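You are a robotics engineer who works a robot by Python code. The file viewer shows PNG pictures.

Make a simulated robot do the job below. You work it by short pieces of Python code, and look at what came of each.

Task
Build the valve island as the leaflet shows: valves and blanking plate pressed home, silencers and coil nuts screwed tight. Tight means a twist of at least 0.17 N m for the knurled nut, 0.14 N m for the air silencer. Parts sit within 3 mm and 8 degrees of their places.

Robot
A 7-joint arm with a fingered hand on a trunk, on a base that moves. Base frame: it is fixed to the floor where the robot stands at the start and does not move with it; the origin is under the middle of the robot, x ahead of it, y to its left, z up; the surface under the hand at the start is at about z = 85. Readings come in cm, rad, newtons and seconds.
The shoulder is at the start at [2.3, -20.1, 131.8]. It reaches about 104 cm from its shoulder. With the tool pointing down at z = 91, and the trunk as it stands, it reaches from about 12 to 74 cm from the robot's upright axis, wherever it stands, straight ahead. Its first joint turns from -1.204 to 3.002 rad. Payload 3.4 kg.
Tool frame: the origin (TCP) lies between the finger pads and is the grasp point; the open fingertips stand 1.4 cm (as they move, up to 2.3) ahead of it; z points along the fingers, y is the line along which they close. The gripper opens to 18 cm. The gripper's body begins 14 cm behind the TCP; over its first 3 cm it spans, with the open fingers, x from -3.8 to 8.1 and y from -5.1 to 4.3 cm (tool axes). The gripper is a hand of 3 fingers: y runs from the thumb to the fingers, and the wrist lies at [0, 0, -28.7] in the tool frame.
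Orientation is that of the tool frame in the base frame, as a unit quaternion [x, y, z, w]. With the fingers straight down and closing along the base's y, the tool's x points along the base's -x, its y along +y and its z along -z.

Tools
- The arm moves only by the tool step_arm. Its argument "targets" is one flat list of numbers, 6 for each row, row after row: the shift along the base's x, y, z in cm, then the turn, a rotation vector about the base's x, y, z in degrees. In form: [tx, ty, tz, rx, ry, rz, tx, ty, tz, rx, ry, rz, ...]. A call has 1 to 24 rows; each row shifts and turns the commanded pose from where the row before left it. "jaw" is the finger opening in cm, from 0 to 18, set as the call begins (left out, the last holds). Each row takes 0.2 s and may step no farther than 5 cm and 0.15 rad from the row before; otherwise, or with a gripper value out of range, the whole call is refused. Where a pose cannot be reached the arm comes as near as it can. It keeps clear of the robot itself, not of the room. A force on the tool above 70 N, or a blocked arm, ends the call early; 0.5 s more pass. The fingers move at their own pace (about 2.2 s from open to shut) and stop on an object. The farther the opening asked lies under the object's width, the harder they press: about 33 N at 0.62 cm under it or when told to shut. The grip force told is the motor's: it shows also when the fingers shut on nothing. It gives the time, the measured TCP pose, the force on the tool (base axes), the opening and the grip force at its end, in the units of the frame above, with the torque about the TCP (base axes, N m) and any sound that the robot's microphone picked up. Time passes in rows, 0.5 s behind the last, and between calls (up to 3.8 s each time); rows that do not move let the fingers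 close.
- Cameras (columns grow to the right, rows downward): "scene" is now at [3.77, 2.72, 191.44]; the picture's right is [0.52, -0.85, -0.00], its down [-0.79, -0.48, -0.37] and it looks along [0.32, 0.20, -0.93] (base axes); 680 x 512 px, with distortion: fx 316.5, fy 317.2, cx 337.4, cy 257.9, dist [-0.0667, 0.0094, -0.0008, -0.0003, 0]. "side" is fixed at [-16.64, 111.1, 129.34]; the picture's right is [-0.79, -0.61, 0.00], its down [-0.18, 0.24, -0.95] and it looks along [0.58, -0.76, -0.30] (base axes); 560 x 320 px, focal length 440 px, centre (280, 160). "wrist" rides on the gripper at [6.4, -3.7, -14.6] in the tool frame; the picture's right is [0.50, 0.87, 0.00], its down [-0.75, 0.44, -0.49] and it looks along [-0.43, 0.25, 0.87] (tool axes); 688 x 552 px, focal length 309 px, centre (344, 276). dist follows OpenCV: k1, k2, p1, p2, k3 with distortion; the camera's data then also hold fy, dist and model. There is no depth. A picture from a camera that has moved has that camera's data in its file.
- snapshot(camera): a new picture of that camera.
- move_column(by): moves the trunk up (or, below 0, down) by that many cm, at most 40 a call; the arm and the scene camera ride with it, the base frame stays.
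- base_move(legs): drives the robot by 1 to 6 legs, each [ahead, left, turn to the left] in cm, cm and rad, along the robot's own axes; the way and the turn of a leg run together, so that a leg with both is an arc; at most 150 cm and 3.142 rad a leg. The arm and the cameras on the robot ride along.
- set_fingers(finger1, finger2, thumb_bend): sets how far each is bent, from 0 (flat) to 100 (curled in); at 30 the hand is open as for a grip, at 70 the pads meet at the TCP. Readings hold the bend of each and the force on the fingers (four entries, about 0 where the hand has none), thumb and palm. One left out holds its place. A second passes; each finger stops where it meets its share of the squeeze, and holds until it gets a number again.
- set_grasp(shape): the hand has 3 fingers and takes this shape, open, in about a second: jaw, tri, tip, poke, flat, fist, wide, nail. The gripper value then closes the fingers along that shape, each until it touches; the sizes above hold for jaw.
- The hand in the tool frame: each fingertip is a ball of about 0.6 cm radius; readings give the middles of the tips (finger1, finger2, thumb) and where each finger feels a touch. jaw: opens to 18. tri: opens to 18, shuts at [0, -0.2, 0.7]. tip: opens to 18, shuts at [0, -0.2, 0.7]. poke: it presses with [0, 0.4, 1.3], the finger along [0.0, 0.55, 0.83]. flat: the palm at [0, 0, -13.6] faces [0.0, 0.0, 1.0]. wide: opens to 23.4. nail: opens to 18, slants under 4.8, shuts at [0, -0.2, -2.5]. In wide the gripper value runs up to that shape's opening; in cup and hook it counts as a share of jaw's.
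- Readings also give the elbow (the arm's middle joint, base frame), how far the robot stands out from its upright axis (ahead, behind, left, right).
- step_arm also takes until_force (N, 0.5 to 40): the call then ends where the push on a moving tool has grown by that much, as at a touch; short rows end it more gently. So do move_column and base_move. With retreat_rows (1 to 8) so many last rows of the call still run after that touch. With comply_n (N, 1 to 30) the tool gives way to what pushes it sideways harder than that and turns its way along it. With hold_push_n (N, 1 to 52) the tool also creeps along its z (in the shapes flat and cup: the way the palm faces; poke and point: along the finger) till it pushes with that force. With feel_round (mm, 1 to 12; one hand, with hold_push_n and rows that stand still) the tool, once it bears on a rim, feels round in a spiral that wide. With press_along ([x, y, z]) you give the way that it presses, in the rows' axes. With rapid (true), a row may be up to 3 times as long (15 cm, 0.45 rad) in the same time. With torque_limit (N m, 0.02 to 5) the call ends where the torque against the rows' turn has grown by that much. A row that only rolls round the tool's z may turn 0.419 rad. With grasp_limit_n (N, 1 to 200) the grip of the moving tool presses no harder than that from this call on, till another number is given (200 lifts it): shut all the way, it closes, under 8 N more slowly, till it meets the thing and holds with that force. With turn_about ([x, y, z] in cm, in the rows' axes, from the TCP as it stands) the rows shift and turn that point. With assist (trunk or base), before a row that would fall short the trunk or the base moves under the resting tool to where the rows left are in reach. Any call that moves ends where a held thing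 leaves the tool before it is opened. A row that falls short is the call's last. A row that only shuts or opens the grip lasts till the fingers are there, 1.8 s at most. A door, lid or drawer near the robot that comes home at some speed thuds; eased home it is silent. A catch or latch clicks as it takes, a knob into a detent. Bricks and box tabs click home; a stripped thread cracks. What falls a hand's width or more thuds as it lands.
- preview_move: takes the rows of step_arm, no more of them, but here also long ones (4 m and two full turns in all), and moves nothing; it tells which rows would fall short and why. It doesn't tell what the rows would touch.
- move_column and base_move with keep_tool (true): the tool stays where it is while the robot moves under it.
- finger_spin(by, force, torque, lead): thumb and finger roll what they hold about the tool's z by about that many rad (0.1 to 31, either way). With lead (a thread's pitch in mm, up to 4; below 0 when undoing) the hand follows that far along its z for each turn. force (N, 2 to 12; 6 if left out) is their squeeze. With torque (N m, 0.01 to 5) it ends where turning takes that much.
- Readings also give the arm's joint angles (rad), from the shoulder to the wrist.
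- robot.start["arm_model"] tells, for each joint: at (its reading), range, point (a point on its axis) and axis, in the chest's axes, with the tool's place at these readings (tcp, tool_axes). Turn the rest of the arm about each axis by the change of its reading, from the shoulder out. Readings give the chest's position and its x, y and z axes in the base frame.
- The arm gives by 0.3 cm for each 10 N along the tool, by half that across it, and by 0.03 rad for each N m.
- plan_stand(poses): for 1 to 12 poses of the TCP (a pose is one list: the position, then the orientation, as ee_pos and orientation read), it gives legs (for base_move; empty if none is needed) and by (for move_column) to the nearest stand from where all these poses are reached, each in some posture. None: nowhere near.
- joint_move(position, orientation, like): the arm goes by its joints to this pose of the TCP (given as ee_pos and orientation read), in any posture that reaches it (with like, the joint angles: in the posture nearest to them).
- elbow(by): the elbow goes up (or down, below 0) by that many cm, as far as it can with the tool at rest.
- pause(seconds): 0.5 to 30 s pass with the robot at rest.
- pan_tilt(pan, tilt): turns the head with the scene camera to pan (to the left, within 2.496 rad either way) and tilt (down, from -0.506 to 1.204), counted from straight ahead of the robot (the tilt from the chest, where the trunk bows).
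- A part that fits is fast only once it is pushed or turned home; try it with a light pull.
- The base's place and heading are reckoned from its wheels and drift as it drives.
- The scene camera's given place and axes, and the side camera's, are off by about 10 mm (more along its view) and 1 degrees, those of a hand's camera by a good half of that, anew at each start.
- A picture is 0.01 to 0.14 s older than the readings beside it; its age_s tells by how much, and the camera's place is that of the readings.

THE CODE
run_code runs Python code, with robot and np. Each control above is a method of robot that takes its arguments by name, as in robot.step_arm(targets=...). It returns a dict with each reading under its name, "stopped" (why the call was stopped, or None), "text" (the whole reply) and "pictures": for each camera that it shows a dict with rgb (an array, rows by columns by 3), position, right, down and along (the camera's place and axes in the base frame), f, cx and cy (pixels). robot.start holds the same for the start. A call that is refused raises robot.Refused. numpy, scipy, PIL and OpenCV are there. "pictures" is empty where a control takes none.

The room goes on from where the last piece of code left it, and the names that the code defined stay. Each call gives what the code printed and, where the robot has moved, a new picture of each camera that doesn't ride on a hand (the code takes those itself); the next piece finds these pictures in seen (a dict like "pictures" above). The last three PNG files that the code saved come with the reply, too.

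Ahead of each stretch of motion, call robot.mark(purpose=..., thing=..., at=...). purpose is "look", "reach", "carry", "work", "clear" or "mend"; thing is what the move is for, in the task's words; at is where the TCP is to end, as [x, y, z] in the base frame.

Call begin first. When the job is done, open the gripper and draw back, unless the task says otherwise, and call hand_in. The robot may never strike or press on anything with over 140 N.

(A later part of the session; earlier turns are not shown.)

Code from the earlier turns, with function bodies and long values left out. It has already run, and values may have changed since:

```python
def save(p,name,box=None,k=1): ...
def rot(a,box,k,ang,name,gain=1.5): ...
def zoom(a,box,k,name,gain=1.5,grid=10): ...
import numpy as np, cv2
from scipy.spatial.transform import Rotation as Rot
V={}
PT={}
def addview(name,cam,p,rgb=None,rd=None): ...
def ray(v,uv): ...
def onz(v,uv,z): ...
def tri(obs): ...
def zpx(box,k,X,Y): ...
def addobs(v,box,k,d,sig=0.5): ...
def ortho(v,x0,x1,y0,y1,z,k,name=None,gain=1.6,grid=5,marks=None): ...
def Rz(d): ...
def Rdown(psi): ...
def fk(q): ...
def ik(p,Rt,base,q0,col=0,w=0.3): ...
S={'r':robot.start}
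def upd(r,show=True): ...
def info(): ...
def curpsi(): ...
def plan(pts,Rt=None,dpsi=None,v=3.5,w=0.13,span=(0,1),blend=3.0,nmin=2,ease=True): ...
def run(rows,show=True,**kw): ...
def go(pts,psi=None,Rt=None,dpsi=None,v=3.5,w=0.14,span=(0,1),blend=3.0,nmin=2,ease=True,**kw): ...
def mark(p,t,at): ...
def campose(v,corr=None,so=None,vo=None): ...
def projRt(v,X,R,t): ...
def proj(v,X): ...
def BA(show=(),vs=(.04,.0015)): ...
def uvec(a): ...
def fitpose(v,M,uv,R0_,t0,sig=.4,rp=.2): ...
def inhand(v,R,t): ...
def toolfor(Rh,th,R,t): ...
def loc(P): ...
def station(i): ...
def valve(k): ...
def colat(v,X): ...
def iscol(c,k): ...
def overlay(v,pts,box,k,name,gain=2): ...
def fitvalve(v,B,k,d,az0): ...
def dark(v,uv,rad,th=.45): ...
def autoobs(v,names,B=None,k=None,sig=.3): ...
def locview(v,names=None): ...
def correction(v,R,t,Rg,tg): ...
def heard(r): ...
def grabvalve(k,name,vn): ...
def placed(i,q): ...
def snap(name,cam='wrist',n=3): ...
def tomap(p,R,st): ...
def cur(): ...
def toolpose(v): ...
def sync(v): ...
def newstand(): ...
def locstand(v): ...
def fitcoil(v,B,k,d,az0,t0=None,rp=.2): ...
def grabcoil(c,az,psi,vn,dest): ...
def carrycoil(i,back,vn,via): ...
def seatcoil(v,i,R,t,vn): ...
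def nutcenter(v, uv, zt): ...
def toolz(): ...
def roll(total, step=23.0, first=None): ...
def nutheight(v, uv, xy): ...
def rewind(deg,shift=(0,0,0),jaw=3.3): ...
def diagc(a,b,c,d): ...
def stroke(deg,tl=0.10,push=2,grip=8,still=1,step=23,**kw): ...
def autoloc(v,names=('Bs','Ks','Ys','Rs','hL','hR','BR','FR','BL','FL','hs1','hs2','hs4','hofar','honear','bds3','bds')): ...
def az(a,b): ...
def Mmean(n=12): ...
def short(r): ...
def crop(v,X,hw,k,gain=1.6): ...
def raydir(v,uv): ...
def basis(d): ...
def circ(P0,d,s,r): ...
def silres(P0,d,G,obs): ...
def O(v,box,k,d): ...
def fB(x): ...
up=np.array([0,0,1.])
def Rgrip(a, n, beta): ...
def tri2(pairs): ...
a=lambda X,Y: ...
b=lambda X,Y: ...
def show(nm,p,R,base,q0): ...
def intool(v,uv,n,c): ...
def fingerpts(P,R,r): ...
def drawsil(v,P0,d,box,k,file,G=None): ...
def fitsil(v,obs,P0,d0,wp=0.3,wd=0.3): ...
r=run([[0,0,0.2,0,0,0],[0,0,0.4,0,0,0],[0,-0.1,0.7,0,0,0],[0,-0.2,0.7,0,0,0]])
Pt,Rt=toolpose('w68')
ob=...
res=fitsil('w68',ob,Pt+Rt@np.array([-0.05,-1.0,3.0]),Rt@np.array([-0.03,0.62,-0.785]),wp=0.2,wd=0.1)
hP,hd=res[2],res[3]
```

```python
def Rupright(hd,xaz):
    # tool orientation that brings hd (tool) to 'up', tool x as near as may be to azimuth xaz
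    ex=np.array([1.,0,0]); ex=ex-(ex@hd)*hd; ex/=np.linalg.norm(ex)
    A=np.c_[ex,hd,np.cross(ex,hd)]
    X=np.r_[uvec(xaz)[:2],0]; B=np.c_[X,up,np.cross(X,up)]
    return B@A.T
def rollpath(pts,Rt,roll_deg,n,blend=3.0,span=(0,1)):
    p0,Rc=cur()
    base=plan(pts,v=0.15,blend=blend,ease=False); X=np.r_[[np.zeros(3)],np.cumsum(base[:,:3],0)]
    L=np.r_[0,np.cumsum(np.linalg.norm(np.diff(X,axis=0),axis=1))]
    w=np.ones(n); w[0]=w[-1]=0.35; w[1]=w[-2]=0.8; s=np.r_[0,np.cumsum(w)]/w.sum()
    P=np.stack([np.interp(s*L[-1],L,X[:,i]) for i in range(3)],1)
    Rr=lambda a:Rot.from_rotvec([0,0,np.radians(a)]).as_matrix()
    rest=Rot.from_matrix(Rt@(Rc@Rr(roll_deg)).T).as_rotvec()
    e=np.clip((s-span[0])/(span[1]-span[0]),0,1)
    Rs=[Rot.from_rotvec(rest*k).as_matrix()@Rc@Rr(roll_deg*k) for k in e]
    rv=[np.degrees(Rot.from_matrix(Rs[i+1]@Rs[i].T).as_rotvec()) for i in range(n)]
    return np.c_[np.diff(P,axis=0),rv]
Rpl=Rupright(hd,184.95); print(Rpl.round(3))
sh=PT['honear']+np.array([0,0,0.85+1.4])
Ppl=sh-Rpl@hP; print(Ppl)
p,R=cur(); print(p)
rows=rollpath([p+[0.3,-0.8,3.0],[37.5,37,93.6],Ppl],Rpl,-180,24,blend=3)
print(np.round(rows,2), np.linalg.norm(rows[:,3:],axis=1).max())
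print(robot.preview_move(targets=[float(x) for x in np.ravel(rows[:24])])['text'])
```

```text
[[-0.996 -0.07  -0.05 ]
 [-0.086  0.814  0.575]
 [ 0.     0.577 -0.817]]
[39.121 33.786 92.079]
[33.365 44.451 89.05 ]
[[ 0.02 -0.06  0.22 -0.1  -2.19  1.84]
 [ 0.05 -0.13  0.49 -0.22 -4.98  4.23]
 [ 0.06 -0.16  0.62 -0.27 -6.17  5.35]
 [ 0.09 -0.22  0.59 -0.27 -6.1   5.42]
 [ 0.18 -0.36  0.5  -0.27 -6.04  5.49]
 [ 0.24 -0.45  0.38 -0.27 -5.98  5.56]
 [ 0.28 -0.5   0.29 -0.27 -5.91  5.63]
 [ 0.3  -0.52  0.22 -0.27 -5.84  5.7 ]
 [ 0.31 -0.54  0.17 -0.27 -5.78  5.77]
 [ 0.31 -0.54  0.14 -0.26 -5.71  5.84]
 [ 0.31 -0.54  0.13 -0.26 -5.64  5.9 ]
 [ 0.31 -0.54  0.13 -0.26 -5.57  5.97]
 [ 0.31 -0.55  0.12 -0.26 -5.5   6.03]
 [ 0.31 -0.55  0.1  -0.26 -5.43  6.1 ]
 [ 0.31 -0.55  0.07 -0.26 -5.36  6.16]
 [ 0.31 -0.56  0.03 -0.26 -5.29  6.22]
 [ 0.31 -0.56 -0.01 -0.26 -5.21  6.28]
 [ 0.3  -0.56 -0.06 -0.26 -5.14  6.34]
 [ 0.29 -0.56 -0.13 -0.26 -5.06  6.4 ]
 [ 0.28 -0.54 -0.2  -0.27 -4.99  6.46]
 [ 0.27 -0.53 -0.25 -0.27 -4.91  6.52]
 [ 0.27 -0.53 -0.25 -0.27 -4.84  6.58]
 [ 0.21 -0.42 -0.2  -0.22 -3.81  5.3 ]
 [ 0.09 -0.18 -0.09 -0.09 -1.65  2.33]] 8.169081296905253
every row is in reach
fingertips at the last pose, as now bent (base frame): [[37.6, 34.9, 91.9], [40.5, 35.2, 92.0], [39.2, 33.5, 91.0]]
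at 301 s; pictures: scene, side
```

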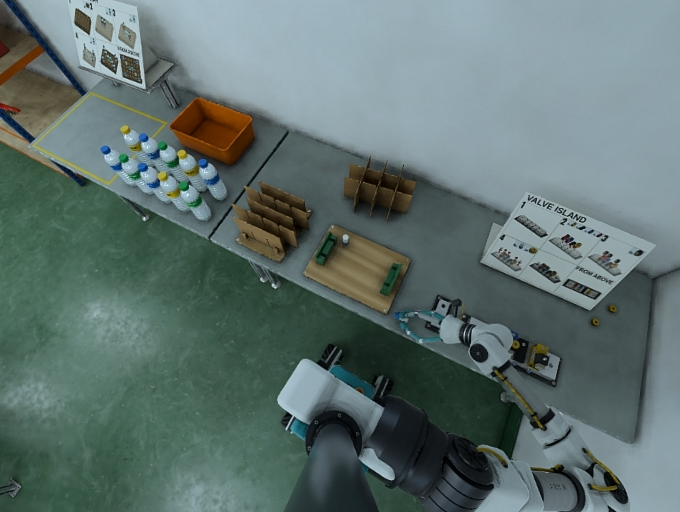

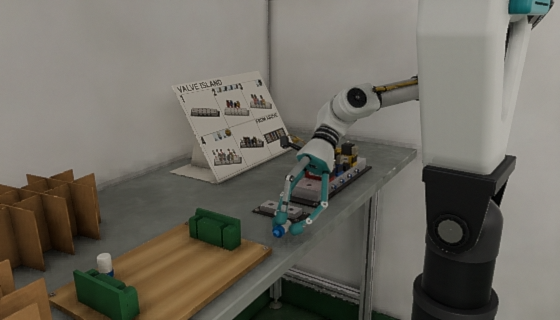

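```python
r=run(rows); info(); print(r['touch']); heard(r)
snap('w69'); save(V['w69'],'a.png',k=2); zoom(V['w69'],(270,170,420,320),7,'b.png',gain=2.0)
snap('s69',cam='side'); zoom(V['s69'],(250,165,330,225),12,'c.png',gain=1.8)
```

```text
t 306.0 pos [39.01, 34.13, 92.2] psi 5.11 z [-0.049  0.576 -0.816] F [-0.2, -0.3, -0.8] M [0.0, 0.01, 0.0] gap 1.77 gf 6.7 stopped None
q [0.75, 1.206, -1.044, 2.234, 1.621, -1.073, -0.808] elbow [12.65, -5.8, 121.28] base [-2.19, 48.99, 0.01] out [47.7, 28.0, 25.9, 63.6] trunk [-42.7, 11.5]
tips [[1.4, 0.75, 0.65], [-1.43, 0.7, 0.67], [-0.03, -1.19, 0.63]] ff [8.2, 8.1, 0.0, 0.1, 1.1, 0.1] bend [66.0, 65.0, 67.0]
[[1.01, 0.65, 0.69], [-1.18, 0.7, 0.73], [0.03, -0.81, 0.9]]
at 306 s; pictures: scene, side, a.png, b.png, c.png
```

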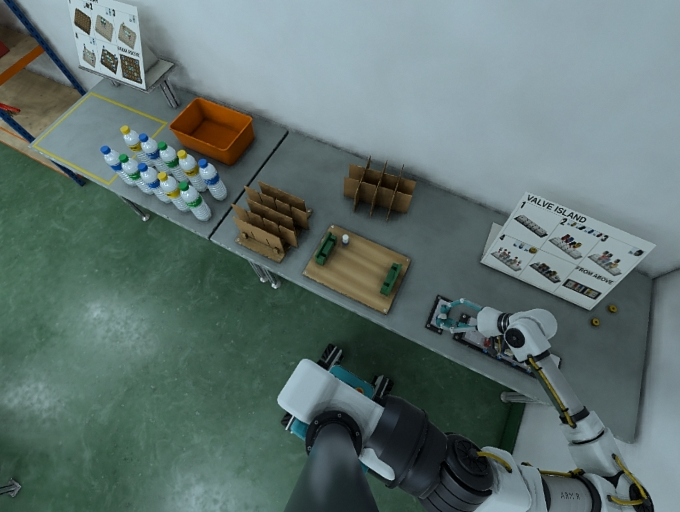

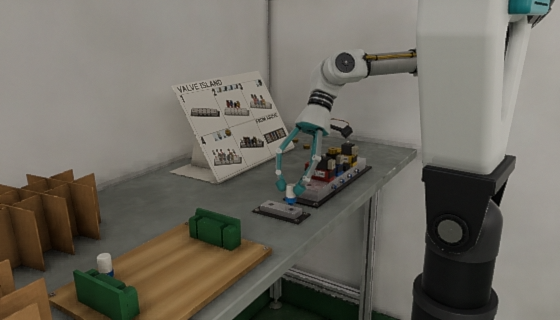

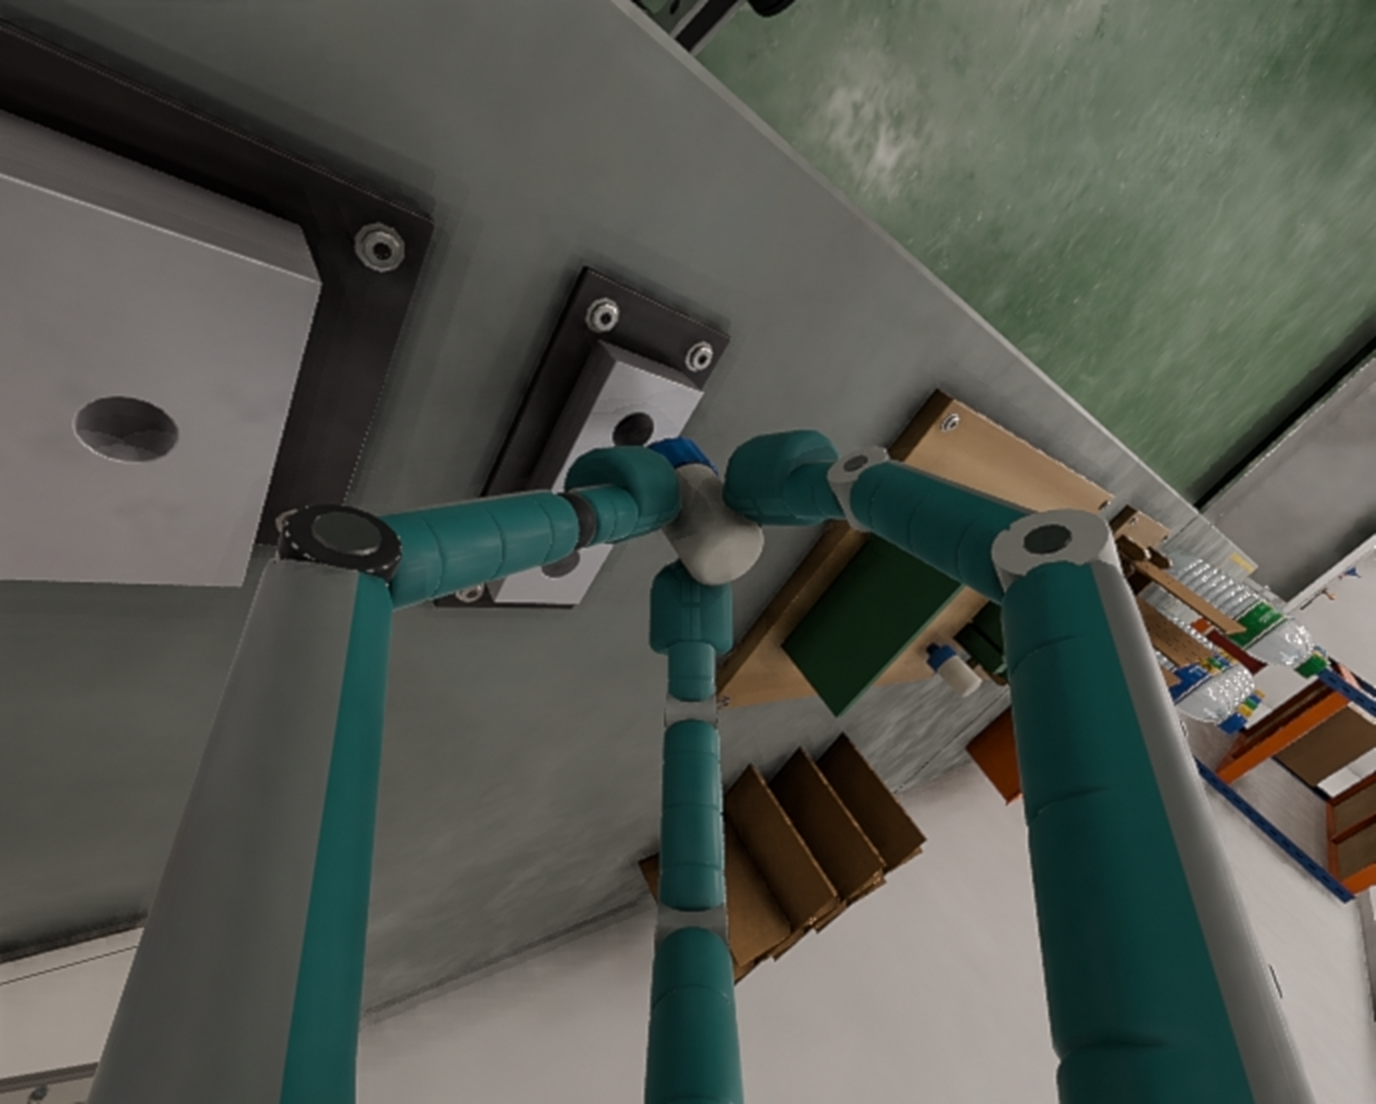

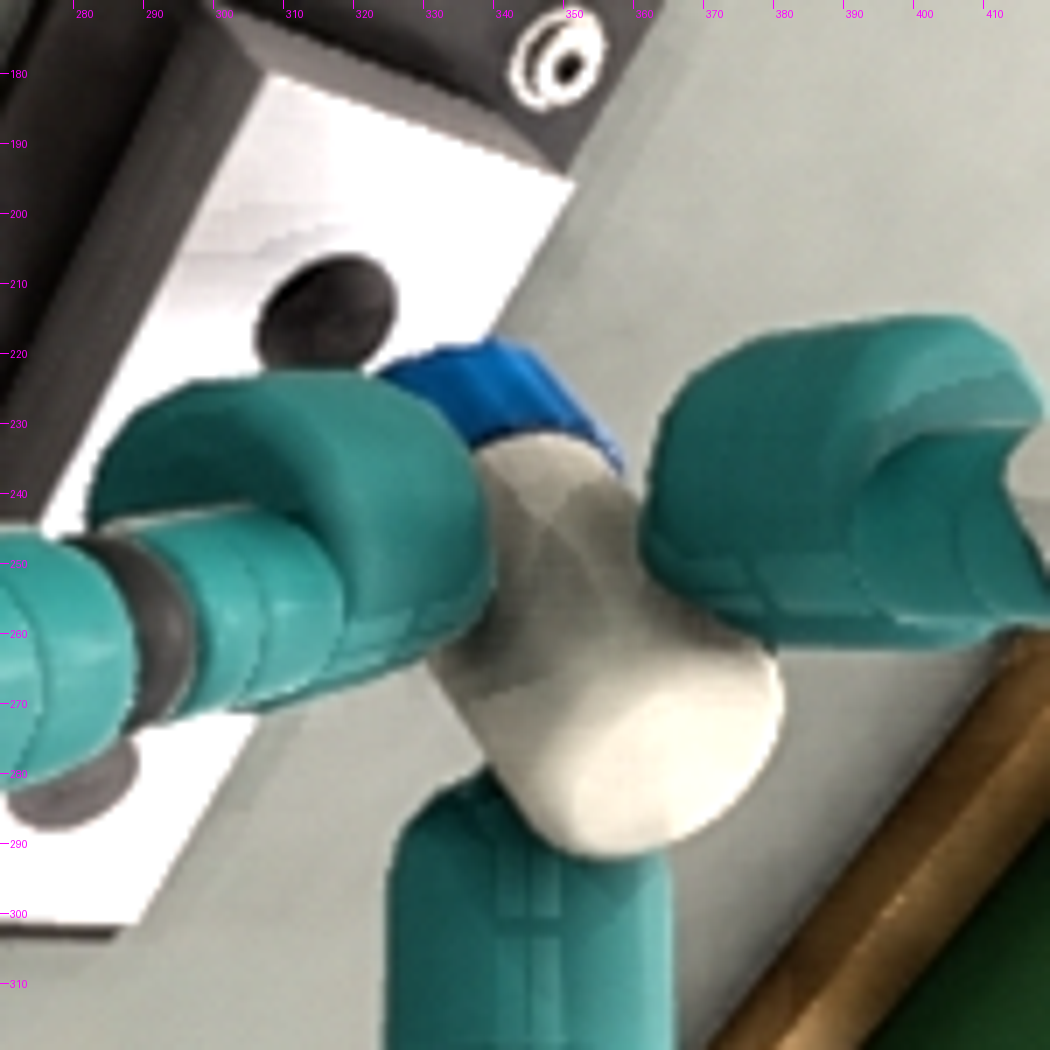

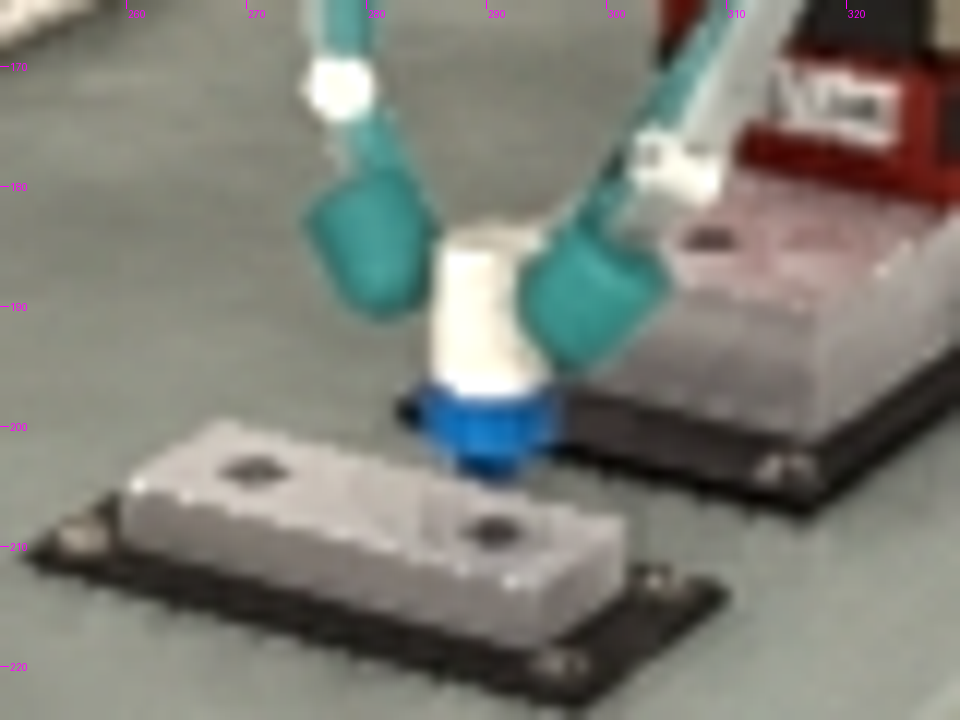

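```python
autoobs('w69',{'hs4':(701,358),'hs3':(604,317),'FL':(382,251),'bds3':(951,423),'hs1':(470,593)})
addobs('w69',(270,170),7,{'honear':(326,318)},sig=0.5)
addobs('w69',(0,0),2,{'hL':(127,428)},sig=0.7)
locview('w69'); Pt,Rt=toolpose('w69'); print(Pt)
ob=O('w69',(270,170),7,{'w':[(440,680),(490,765),(525,812),(632,495)],'c':[(560,378),(610,440)],'wb':[(480,447),(520,434),(560,434),(600,452)],'cb':[(490,338),(440,346),(390,368)],'top':[(786,705),(765,770),(700,832),(615,857),(560,843)]})
res=fitsil('w69',ob,Pt+Rt@hP,Rt@hd,wp=0.2,wd=0.1)
print('thread end',(res[0]-0.85*res[1]).round(2),'hole',PT['honear'])
zoom(V['w69'],(270,170,420,320),7,'b.png',gain=2.0); drawsil('w69',res[0],res[1],(270,170),7,'b.png')
uh=proj(V['s69'],PT['honear']); print('side: hole pred',(uh-[250,165]+.5)*12)
for s_ in (-0.85,0,1.16,3.97): print(s_,((proj(V['s69'],res[0]+s_*res[1])-uh)*12+[490,531]).round(0))
```

```text
[('hs4', [0.7, 0.8]), ('hs3', [0.9, 0.9]), ('FL', [0.2, 0.2]), ('bds3', [1.0, 0.9]), ('hs1', [1.1, 0.7])]
view off [ 0.058 -0.122 -0.047 -0.003 -0.001  0.002] [('hs4', 0.5), ('hs3', 1.4), ('FL', 0.4), ('bds3', 0.4), ('hs1', 0.3), ('honear', 0.7), ('hL', 1.6)]
[39.115 33.725 91.997]
res [-0.8  0.2  0.  -0.6  0.1 -0.3  0.2  0.1 -0.1 -0.   0.2 -0.1  0.  -0.1  0.3  0.3 -0.6  0. ]
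shoulder [39.17 34.78 88.76] axis [-0.003 -0.042  0.999] | in tool [-0.13 -1.01  3.25] [ 0.003  0.542 -0.84 ]
thread end [39.17 34.81 87.91] hole [39.157 34.715 86.57 ]
side: hole pred [494.242 536.288]
-0.85 [487. 469.]
0 [488. 428.]
1.16 [490. 372.]
3.97 [494. 234.]
at 306 s; pictures: b.png
```

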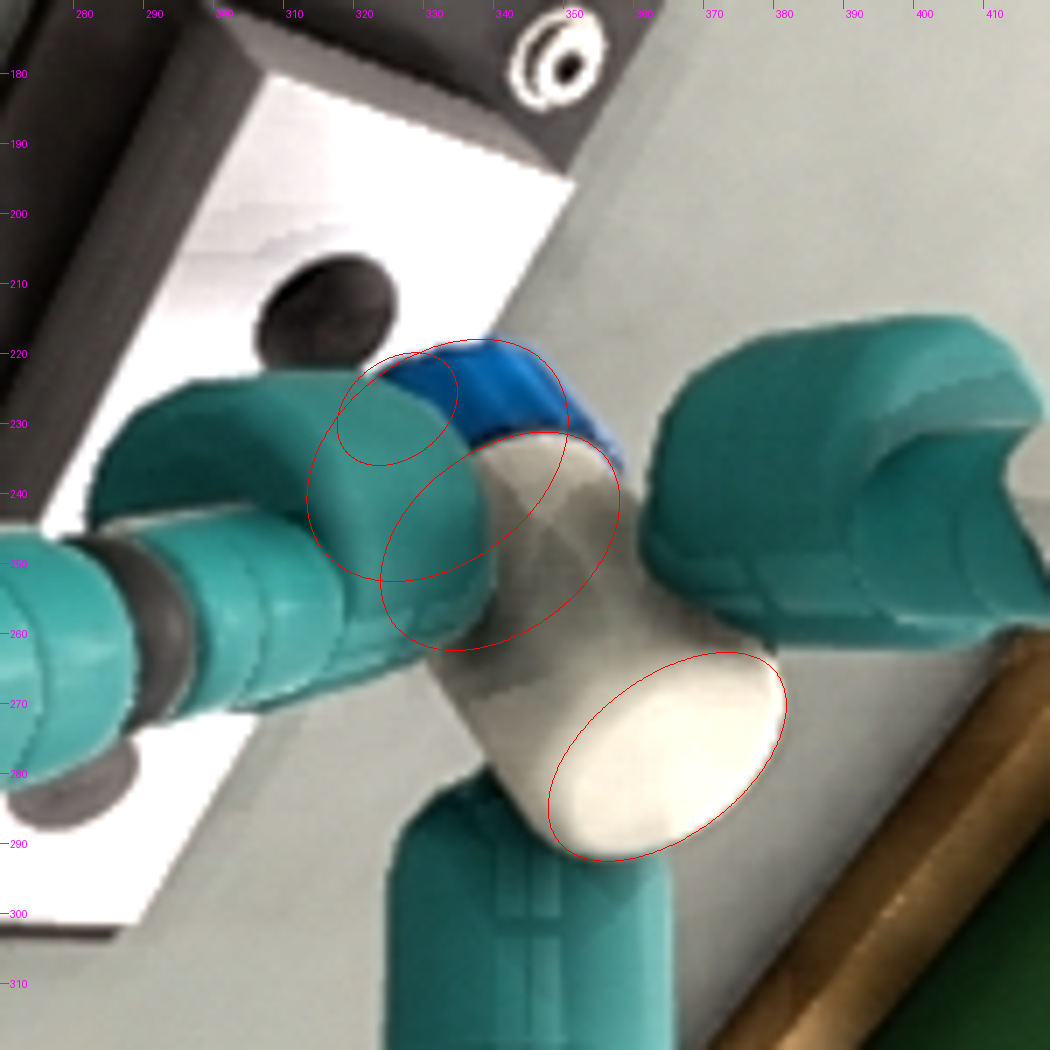

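```python
sync('w69'); z0=S['r']['ee_pos'][2]
rows=[[0,0.01,-0.35,-0.8,0,0],[-0.01,0.01,-0.45,-0.9,0,0],[0,0,-0.3,0,0,0]]+[[0,0,-0.2,0,0,0]]*7
r=run(rows,until_force=2.5); info(); print(r['touch']); heard(r); print('dz',r['ee_pos'][2]-z0)
snap('w70'); zoom(V['w70'],(270,170,420,320),7,'b.png',gain=2.0)
snap('s70',cam='side'); zoom(V['s70'],(250,165,330,225),12,'c.png',gain=1.8)
```

```text
t 308.6 pos [39.15, 34.26, 89.93] psi 4.94 z [-0.044  0.555 -0.831] F [0.5, 0.8, 1.1] M [0.01, -0.02, 0.02] gap 1.76 gf 7.1 stopped stopped in row 10: the force on the tool changed by as much as was asked; the commanded pose now lies on the row's line, as far along as the tool got
q [0.728, 1.183, -1.068, 2.22, 1.555, -1.066, -0.796] elbow [13.02, -5.41, 119.99] base [-2.19, 48.99, 0.01] out [47.6, 28.0, 25.9, 63.1] trunk [-42.7, 11.6]
tips [[1.4, 0.75, 0.65], [-1.51, 0.81, 0.7], [0.04, -1.12, 0.61]] ff [8.3, 8.1, 0.0, 0.0, 1.1, 0.0] bend [66.0, 65.0, 67.0]
[[1.02, 0.71, 0.64], [-1.11, 0.74, 0.68], [0.07, -0.84, 0.94]]
dz -2.269999999999996
at 309 s; pictures: scene, side, b.png, c.png
```

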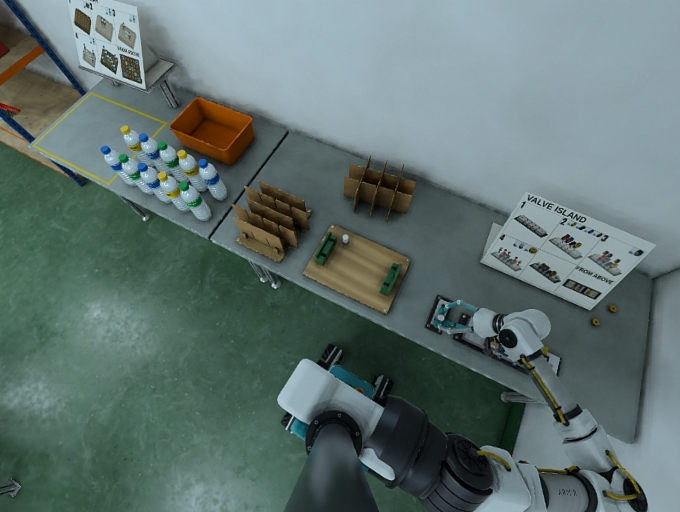

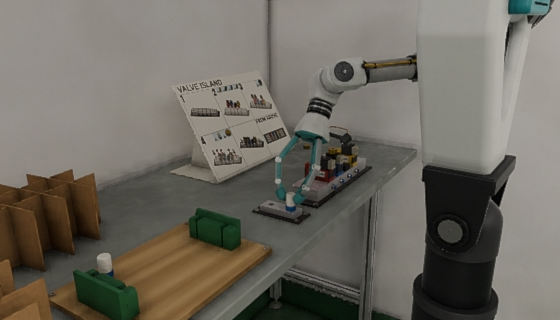

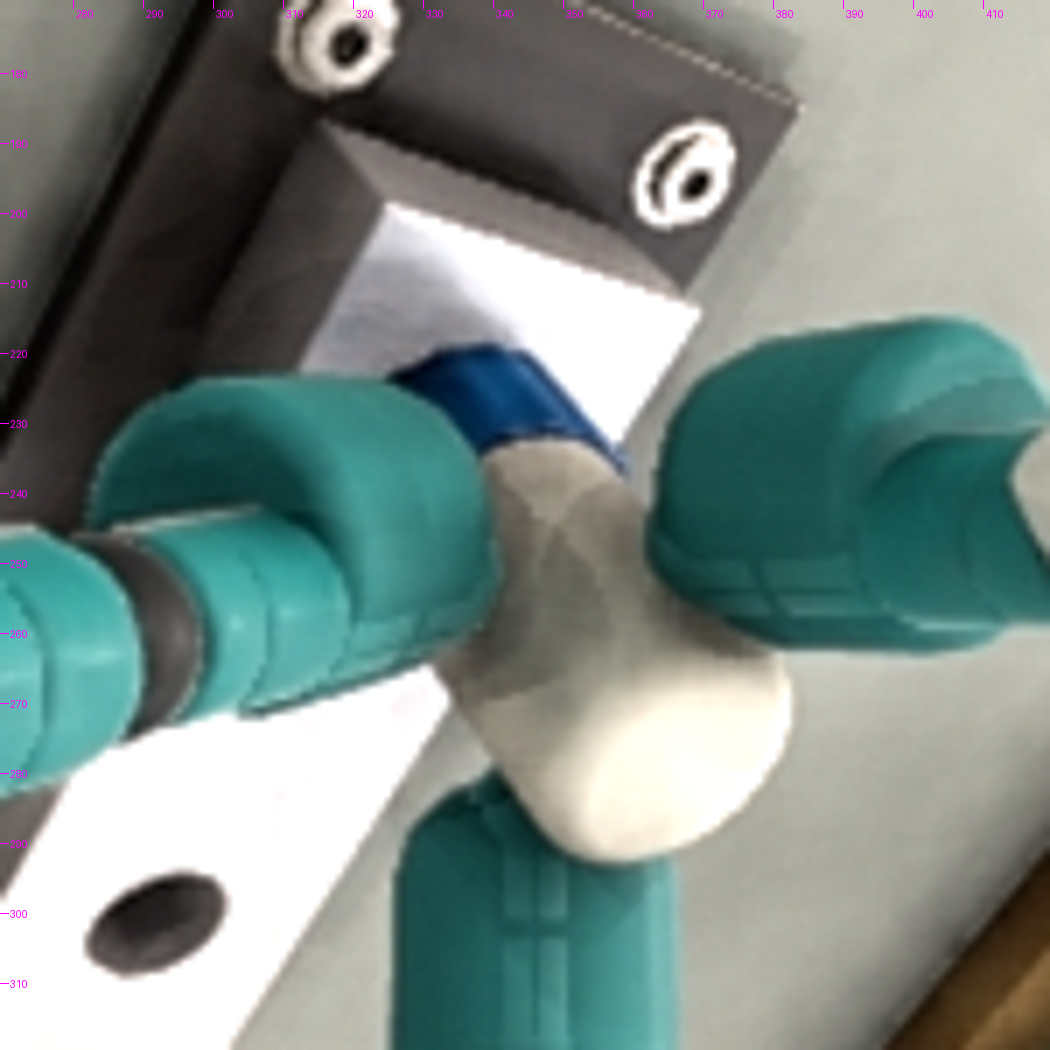

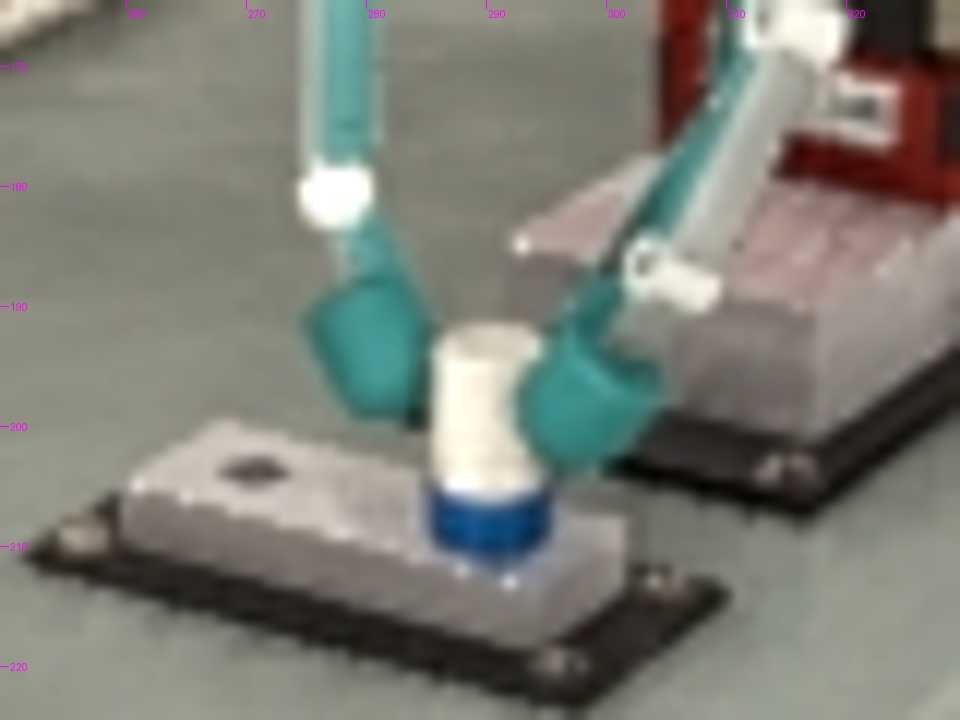

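```python
autoobs('w70',{'hs4':(540+2*694/7,340+2*183/7),'hs3':(540+2*347/7,340+2*46/7)})
addobs('w70',(270,170),7,{'hofar':(156,924)},sig=0.5)
locview('w70'); print(toolpose('w70')[0]); sync('w70')
mark('reach','air silencer',[39.1,35.1,90.9])
tg=np.array([PT['honear'][0],PT['honear'][1],90.8])
rows=np.r_[[[0,0,0,0,0,0]],plan([tg],Rt=Rdown(30),v=2,w=0.125)]
print(np.round(rows,2))
r=run(rows,jaw=3.8); info(); heard(r)
snap('w71'); save(V['w71'],'a.png',k=2); zoom(V['w71'],(280,190,420,330),7,'b.png',gain=2.0)
```

```text
[('hs4', [0.3, 0.4]), ('hs3', [0.3, -0.0])]
view off [ 0.003  0.018 -0.042 -0.001 -0.001 -0.004] [('hs4', 0.9), ('hs3', 0.8), ('hofar', 0.4)]
[39.102 33.801 89.888]
[[ 0.    0.    0.    0.    0.    0.  ]
 [ 0.    0.05  0.05 -1.95 -0.59  1.47]
 [ 0.01  0.12  0.12 -4.38 -1.33  3.31]
 [ 0.01  0.15  0.15 -5.35 -1.63  4.05]
 [ 0.01  0.15  0.15 -5.35 -1.63  4.05]
 [ 0.01  0.15  0.15 -5.35 -1.63  4.05]
 [ 0.01  0.15  0.15 -5.35 -1.63  4.05]
 [ 0.01  0.1   0.1  -3.5  -1.06  2.65]
 [ 0.    0.04  0.04 -1.44 -0.44  1.09]]
t 312.2 pos [39.19, 35.15, 91.12] psi 30.63 z [-0.003 -0.005 -1.   ] F [-0.5, 0.1, 0.4] M [0.03, 0.0, 0.01] gap 3.73 gf 0.1 stopped None
q [0.97, 0.848, -1.297, 2.325, 1.15, -1.702, -0.7] elbow [23.98, 2.54, 116.93] base [-2.19, 48.99, 0.01] out [45.8, 27.9, 25.9, 55.0] trunk [-42.7, 11.6]
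tips [[2.2, 1.24, 0.74], [-2.21, 1.37, 0.66], [0.02, -2.48, 0.62]] ff [0.0, 0.0, 0.0, 0.0, 0.0, 0.0] bend [62.0, 61.0, 62.0]
at 312 s; pictures: scene, side, a.png, b.png
```

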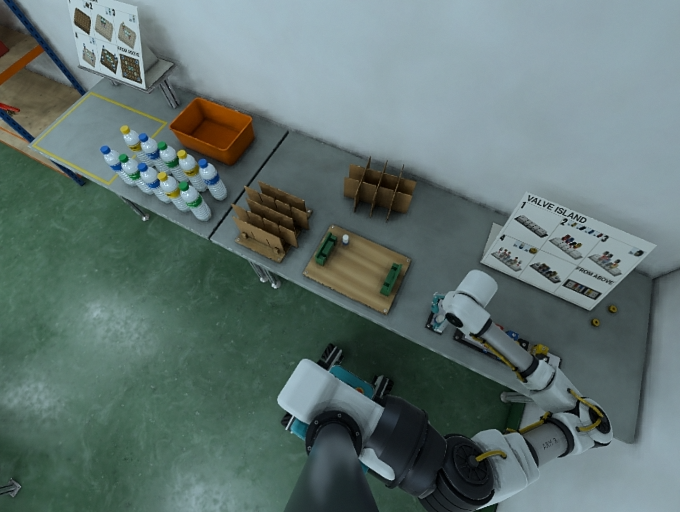

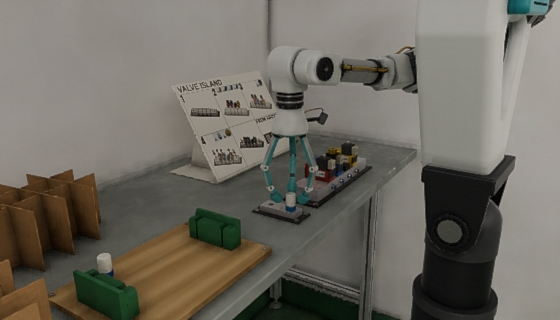

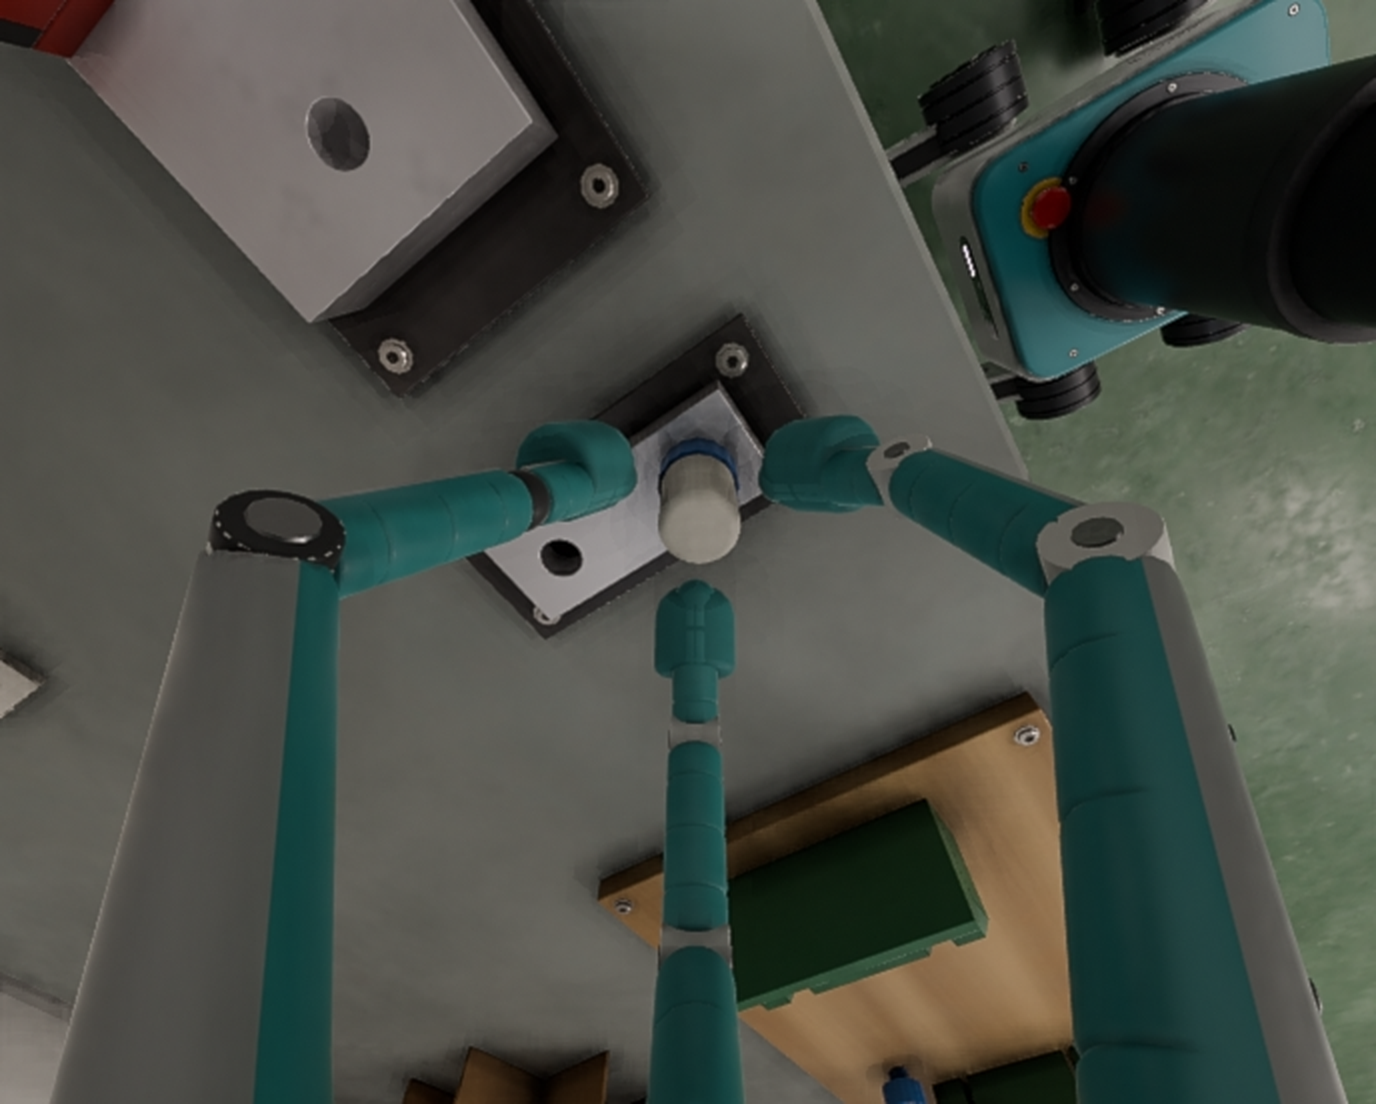

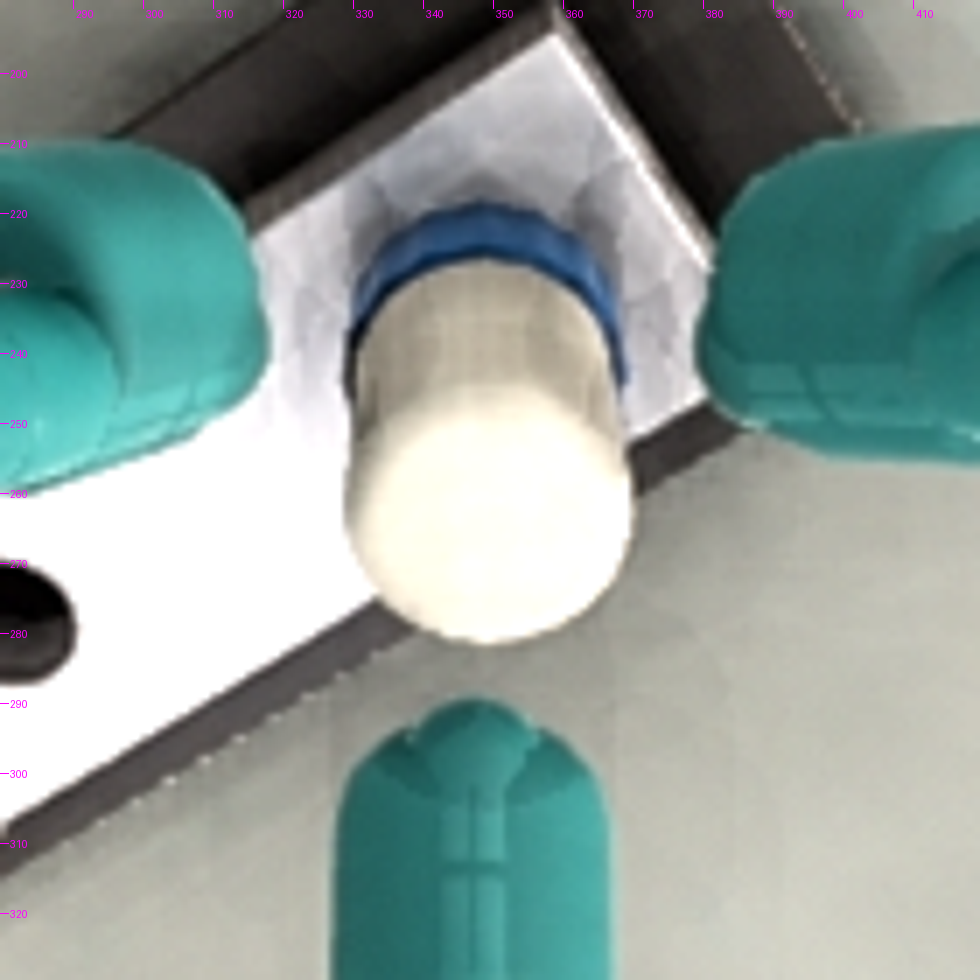

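```python
autoobs('w71',{'hs3':(733,360),'FL':(599,185),'BL':(395,357),'hL':(338,134),'hofar':(561,557),'bds3':(1027,737),'bds':(623,908)})
locview('w71'); Pt,Rt=toolpose('w71'); print(Pt,Rt[:,2])
ob=O('w71',(280,190),7,{'w':[(357,380),(349,460),(618,380),(630,460)],'wb':[(380,310),(430,270),(485,257),(540,270),(590,312)],'cb':[(400,232),(480,201),(560,228)],'top':[(360,570),(420,628),(490,645),(560,628),(620,568)]})
res=fitsil('w71',ob,PT['honear'].copy(),up.copy(),wp=0.1,wd=0.01)
```

```text
[('hs3', [-0.2, 1.0]), ('FL', [-0.1, 0.4]), ('BL', [-1.2, 0.3]), ('hL', [1.4, 1.2]), ('hofar', [0.3, 0.4]), ('bds3', [1.3, 1.0]), ('bds', [-0.1, 1.1])]
view off [ 0.017  0.166  0.018 -0.005 -0.     0.002] [('hs3', 1.4), ('FL', 0.4), ('BL', 0.6), ('hL', 0.5), ('hofar', 0.6), ('bds3', 0.2), ('bds', 0.3)]
[39.182 34.814 90.882] [-0.007 -0.01  -1.   ]
res [-0.2 -0.2  0.2 -0.   0.2  0.3  0.5  0.2 -0.3 -0.4  0.  -0.7  0.4 -0.  -0.   0.1  0.3]
shoulder [39.15 34.84 86.73] axis [-0.006  0.002  1.   ] | in tool [-0.03  0.06  4.15] [ 0.015 -0.    -1.   ]
at 312 s; pictures: none, as the robot has not moved
```

```python
sync('w71')
r=run([[0,0,-0.15,0.3,-0.2,0],[0,0,0,0,0,0],[0,0,0,0,0,0]],jaw=0,grasp_limit_n=8); info(); print(r['touch'])
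assert r['finger_gap']>1.5 and min(r['finger forces'][0],r['finger forces'][1],r['finger forces'][4])>3
mark('carry','air silencer',[41.9,23.5,93.2])
p,R=cur()
tg=np.array([PT['hL'][0],PT['hL'][1],94.7])
rows=plan([p+[0,0,3.6],[40.6,29,95.6],tg],Rt=Rdown(125),dpsi=94,v=2.0,w=0.145,span=(0.03,1),blend=2.0)
print(np.round(rows,2))
r=run(rows); info(); print(r['touch']); heard(r)
snap('w72'); save(V['w72'],'a.png',k=2); zoom(V['w72'],(280,180,420,320),7,'b.png',gain=2.0)
snap('s72',cam='side'); zoom(V['s72'],(275,145,345,205),12,'c.png',gain=1.8)
```

```text
t 313.4 pos [39.24, 35.09, 90.77] psi 30.63 z [ 0.002 -0.001 -1.   ] F [0.1, 0.5, 0.4] M [0.0, 0.04, -0.04] gap 1.76 gf 7.4 stopped None
q [0.963, 0.855, -1.297, 2.33, 1.14, -1.691, -0.703] elbow [23.32, 2.01, 116.89] base [-2.19, 48.99, 0.01] out [45.6, 27.9, 25.9, 55.2] trunk [-42.7, 11.6]
tips [[1.39, 0.67, 0.7], [-1.43, 0.8, 0.71], [0.02, -1.41, 0.74]] ff [4.5, 4.6, 0.0, 0.1, 4.3, 0.0] bend [66.0, 66.0, 66.0]
[[0.9, 0.63, 0.69], [-0.99, 0.58, 0.72], [-0.04, -1.04, 0.7]]
[[ 0.    0.    0.45  0.    0.    0.  ]
 [ 0.    0.    1.02  0.01  0.01  6.6 ]
 [ 0.04 -0.16  1.23  0.    0.01  8.07]
 [ 0.18 -0.77  0.93  0.    0.01  8.07]
 [ 0.26 -1.13  0.42  0.    0.01  8.07]
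 [ 0.28 -1.19  0.26 -0.    0.01  8.07]
 [ 0.28 -1.19  0.23 -0.    0.01  8.07]
 [ 0.28 -1.21  0.12 -0.    0.01  8.07]
 [ 0.28 -1.21 -0.03 -0.01  0.01  8.07]
 [ 0.28 -1.2  -0.15 -0.01  0.01  8.07]
 [ 0.28 -1.2  -0.18 -0.01  0.01  8.07]
 [ 0.28 -1.2  -0.18 -0.01  0.01  8.07]
 [ 0.18 -0.78 -0.12 -0.01  0.    5.28]
 [ 0.07 -0.32 -0.05 -0.    0.    2.17]]
t 316.8 pos [41.71, 23.3, 94.6] psi 125.08 z [-0.002 -0.004 -1.   ] F [-0.8, 0.0, 0.1] M [-0.03, 0.02, -0.02] gap 1.91 gf 7.8 stopped None
q [1.093, 1.127, -1.283, 2.293, 1.312, -1.595, -2.609] elbow [17.79, -3.98, 123.97] base [-2.19, 48.99, 0.01] out [53.0, 27.9, 25.9, 61.5] trunk [-42.7, 11.6]
tips [[1.39, 0.67, 0.7], [-1.19, 0.87, 0.64], [0.02, -1.41, 0.74]] ff [7.6, 7.8, 0.0, 0.1, 7.3, 0.1] bend [66.0, 66.0, 66.0]
[[0.91, 0.65, 0.67], [-1.01, 0.56, 0.73], [0.03, -0.98, 0.65]]
at 317 s; pictures: scene, side, a.png, b.png, c.png
```

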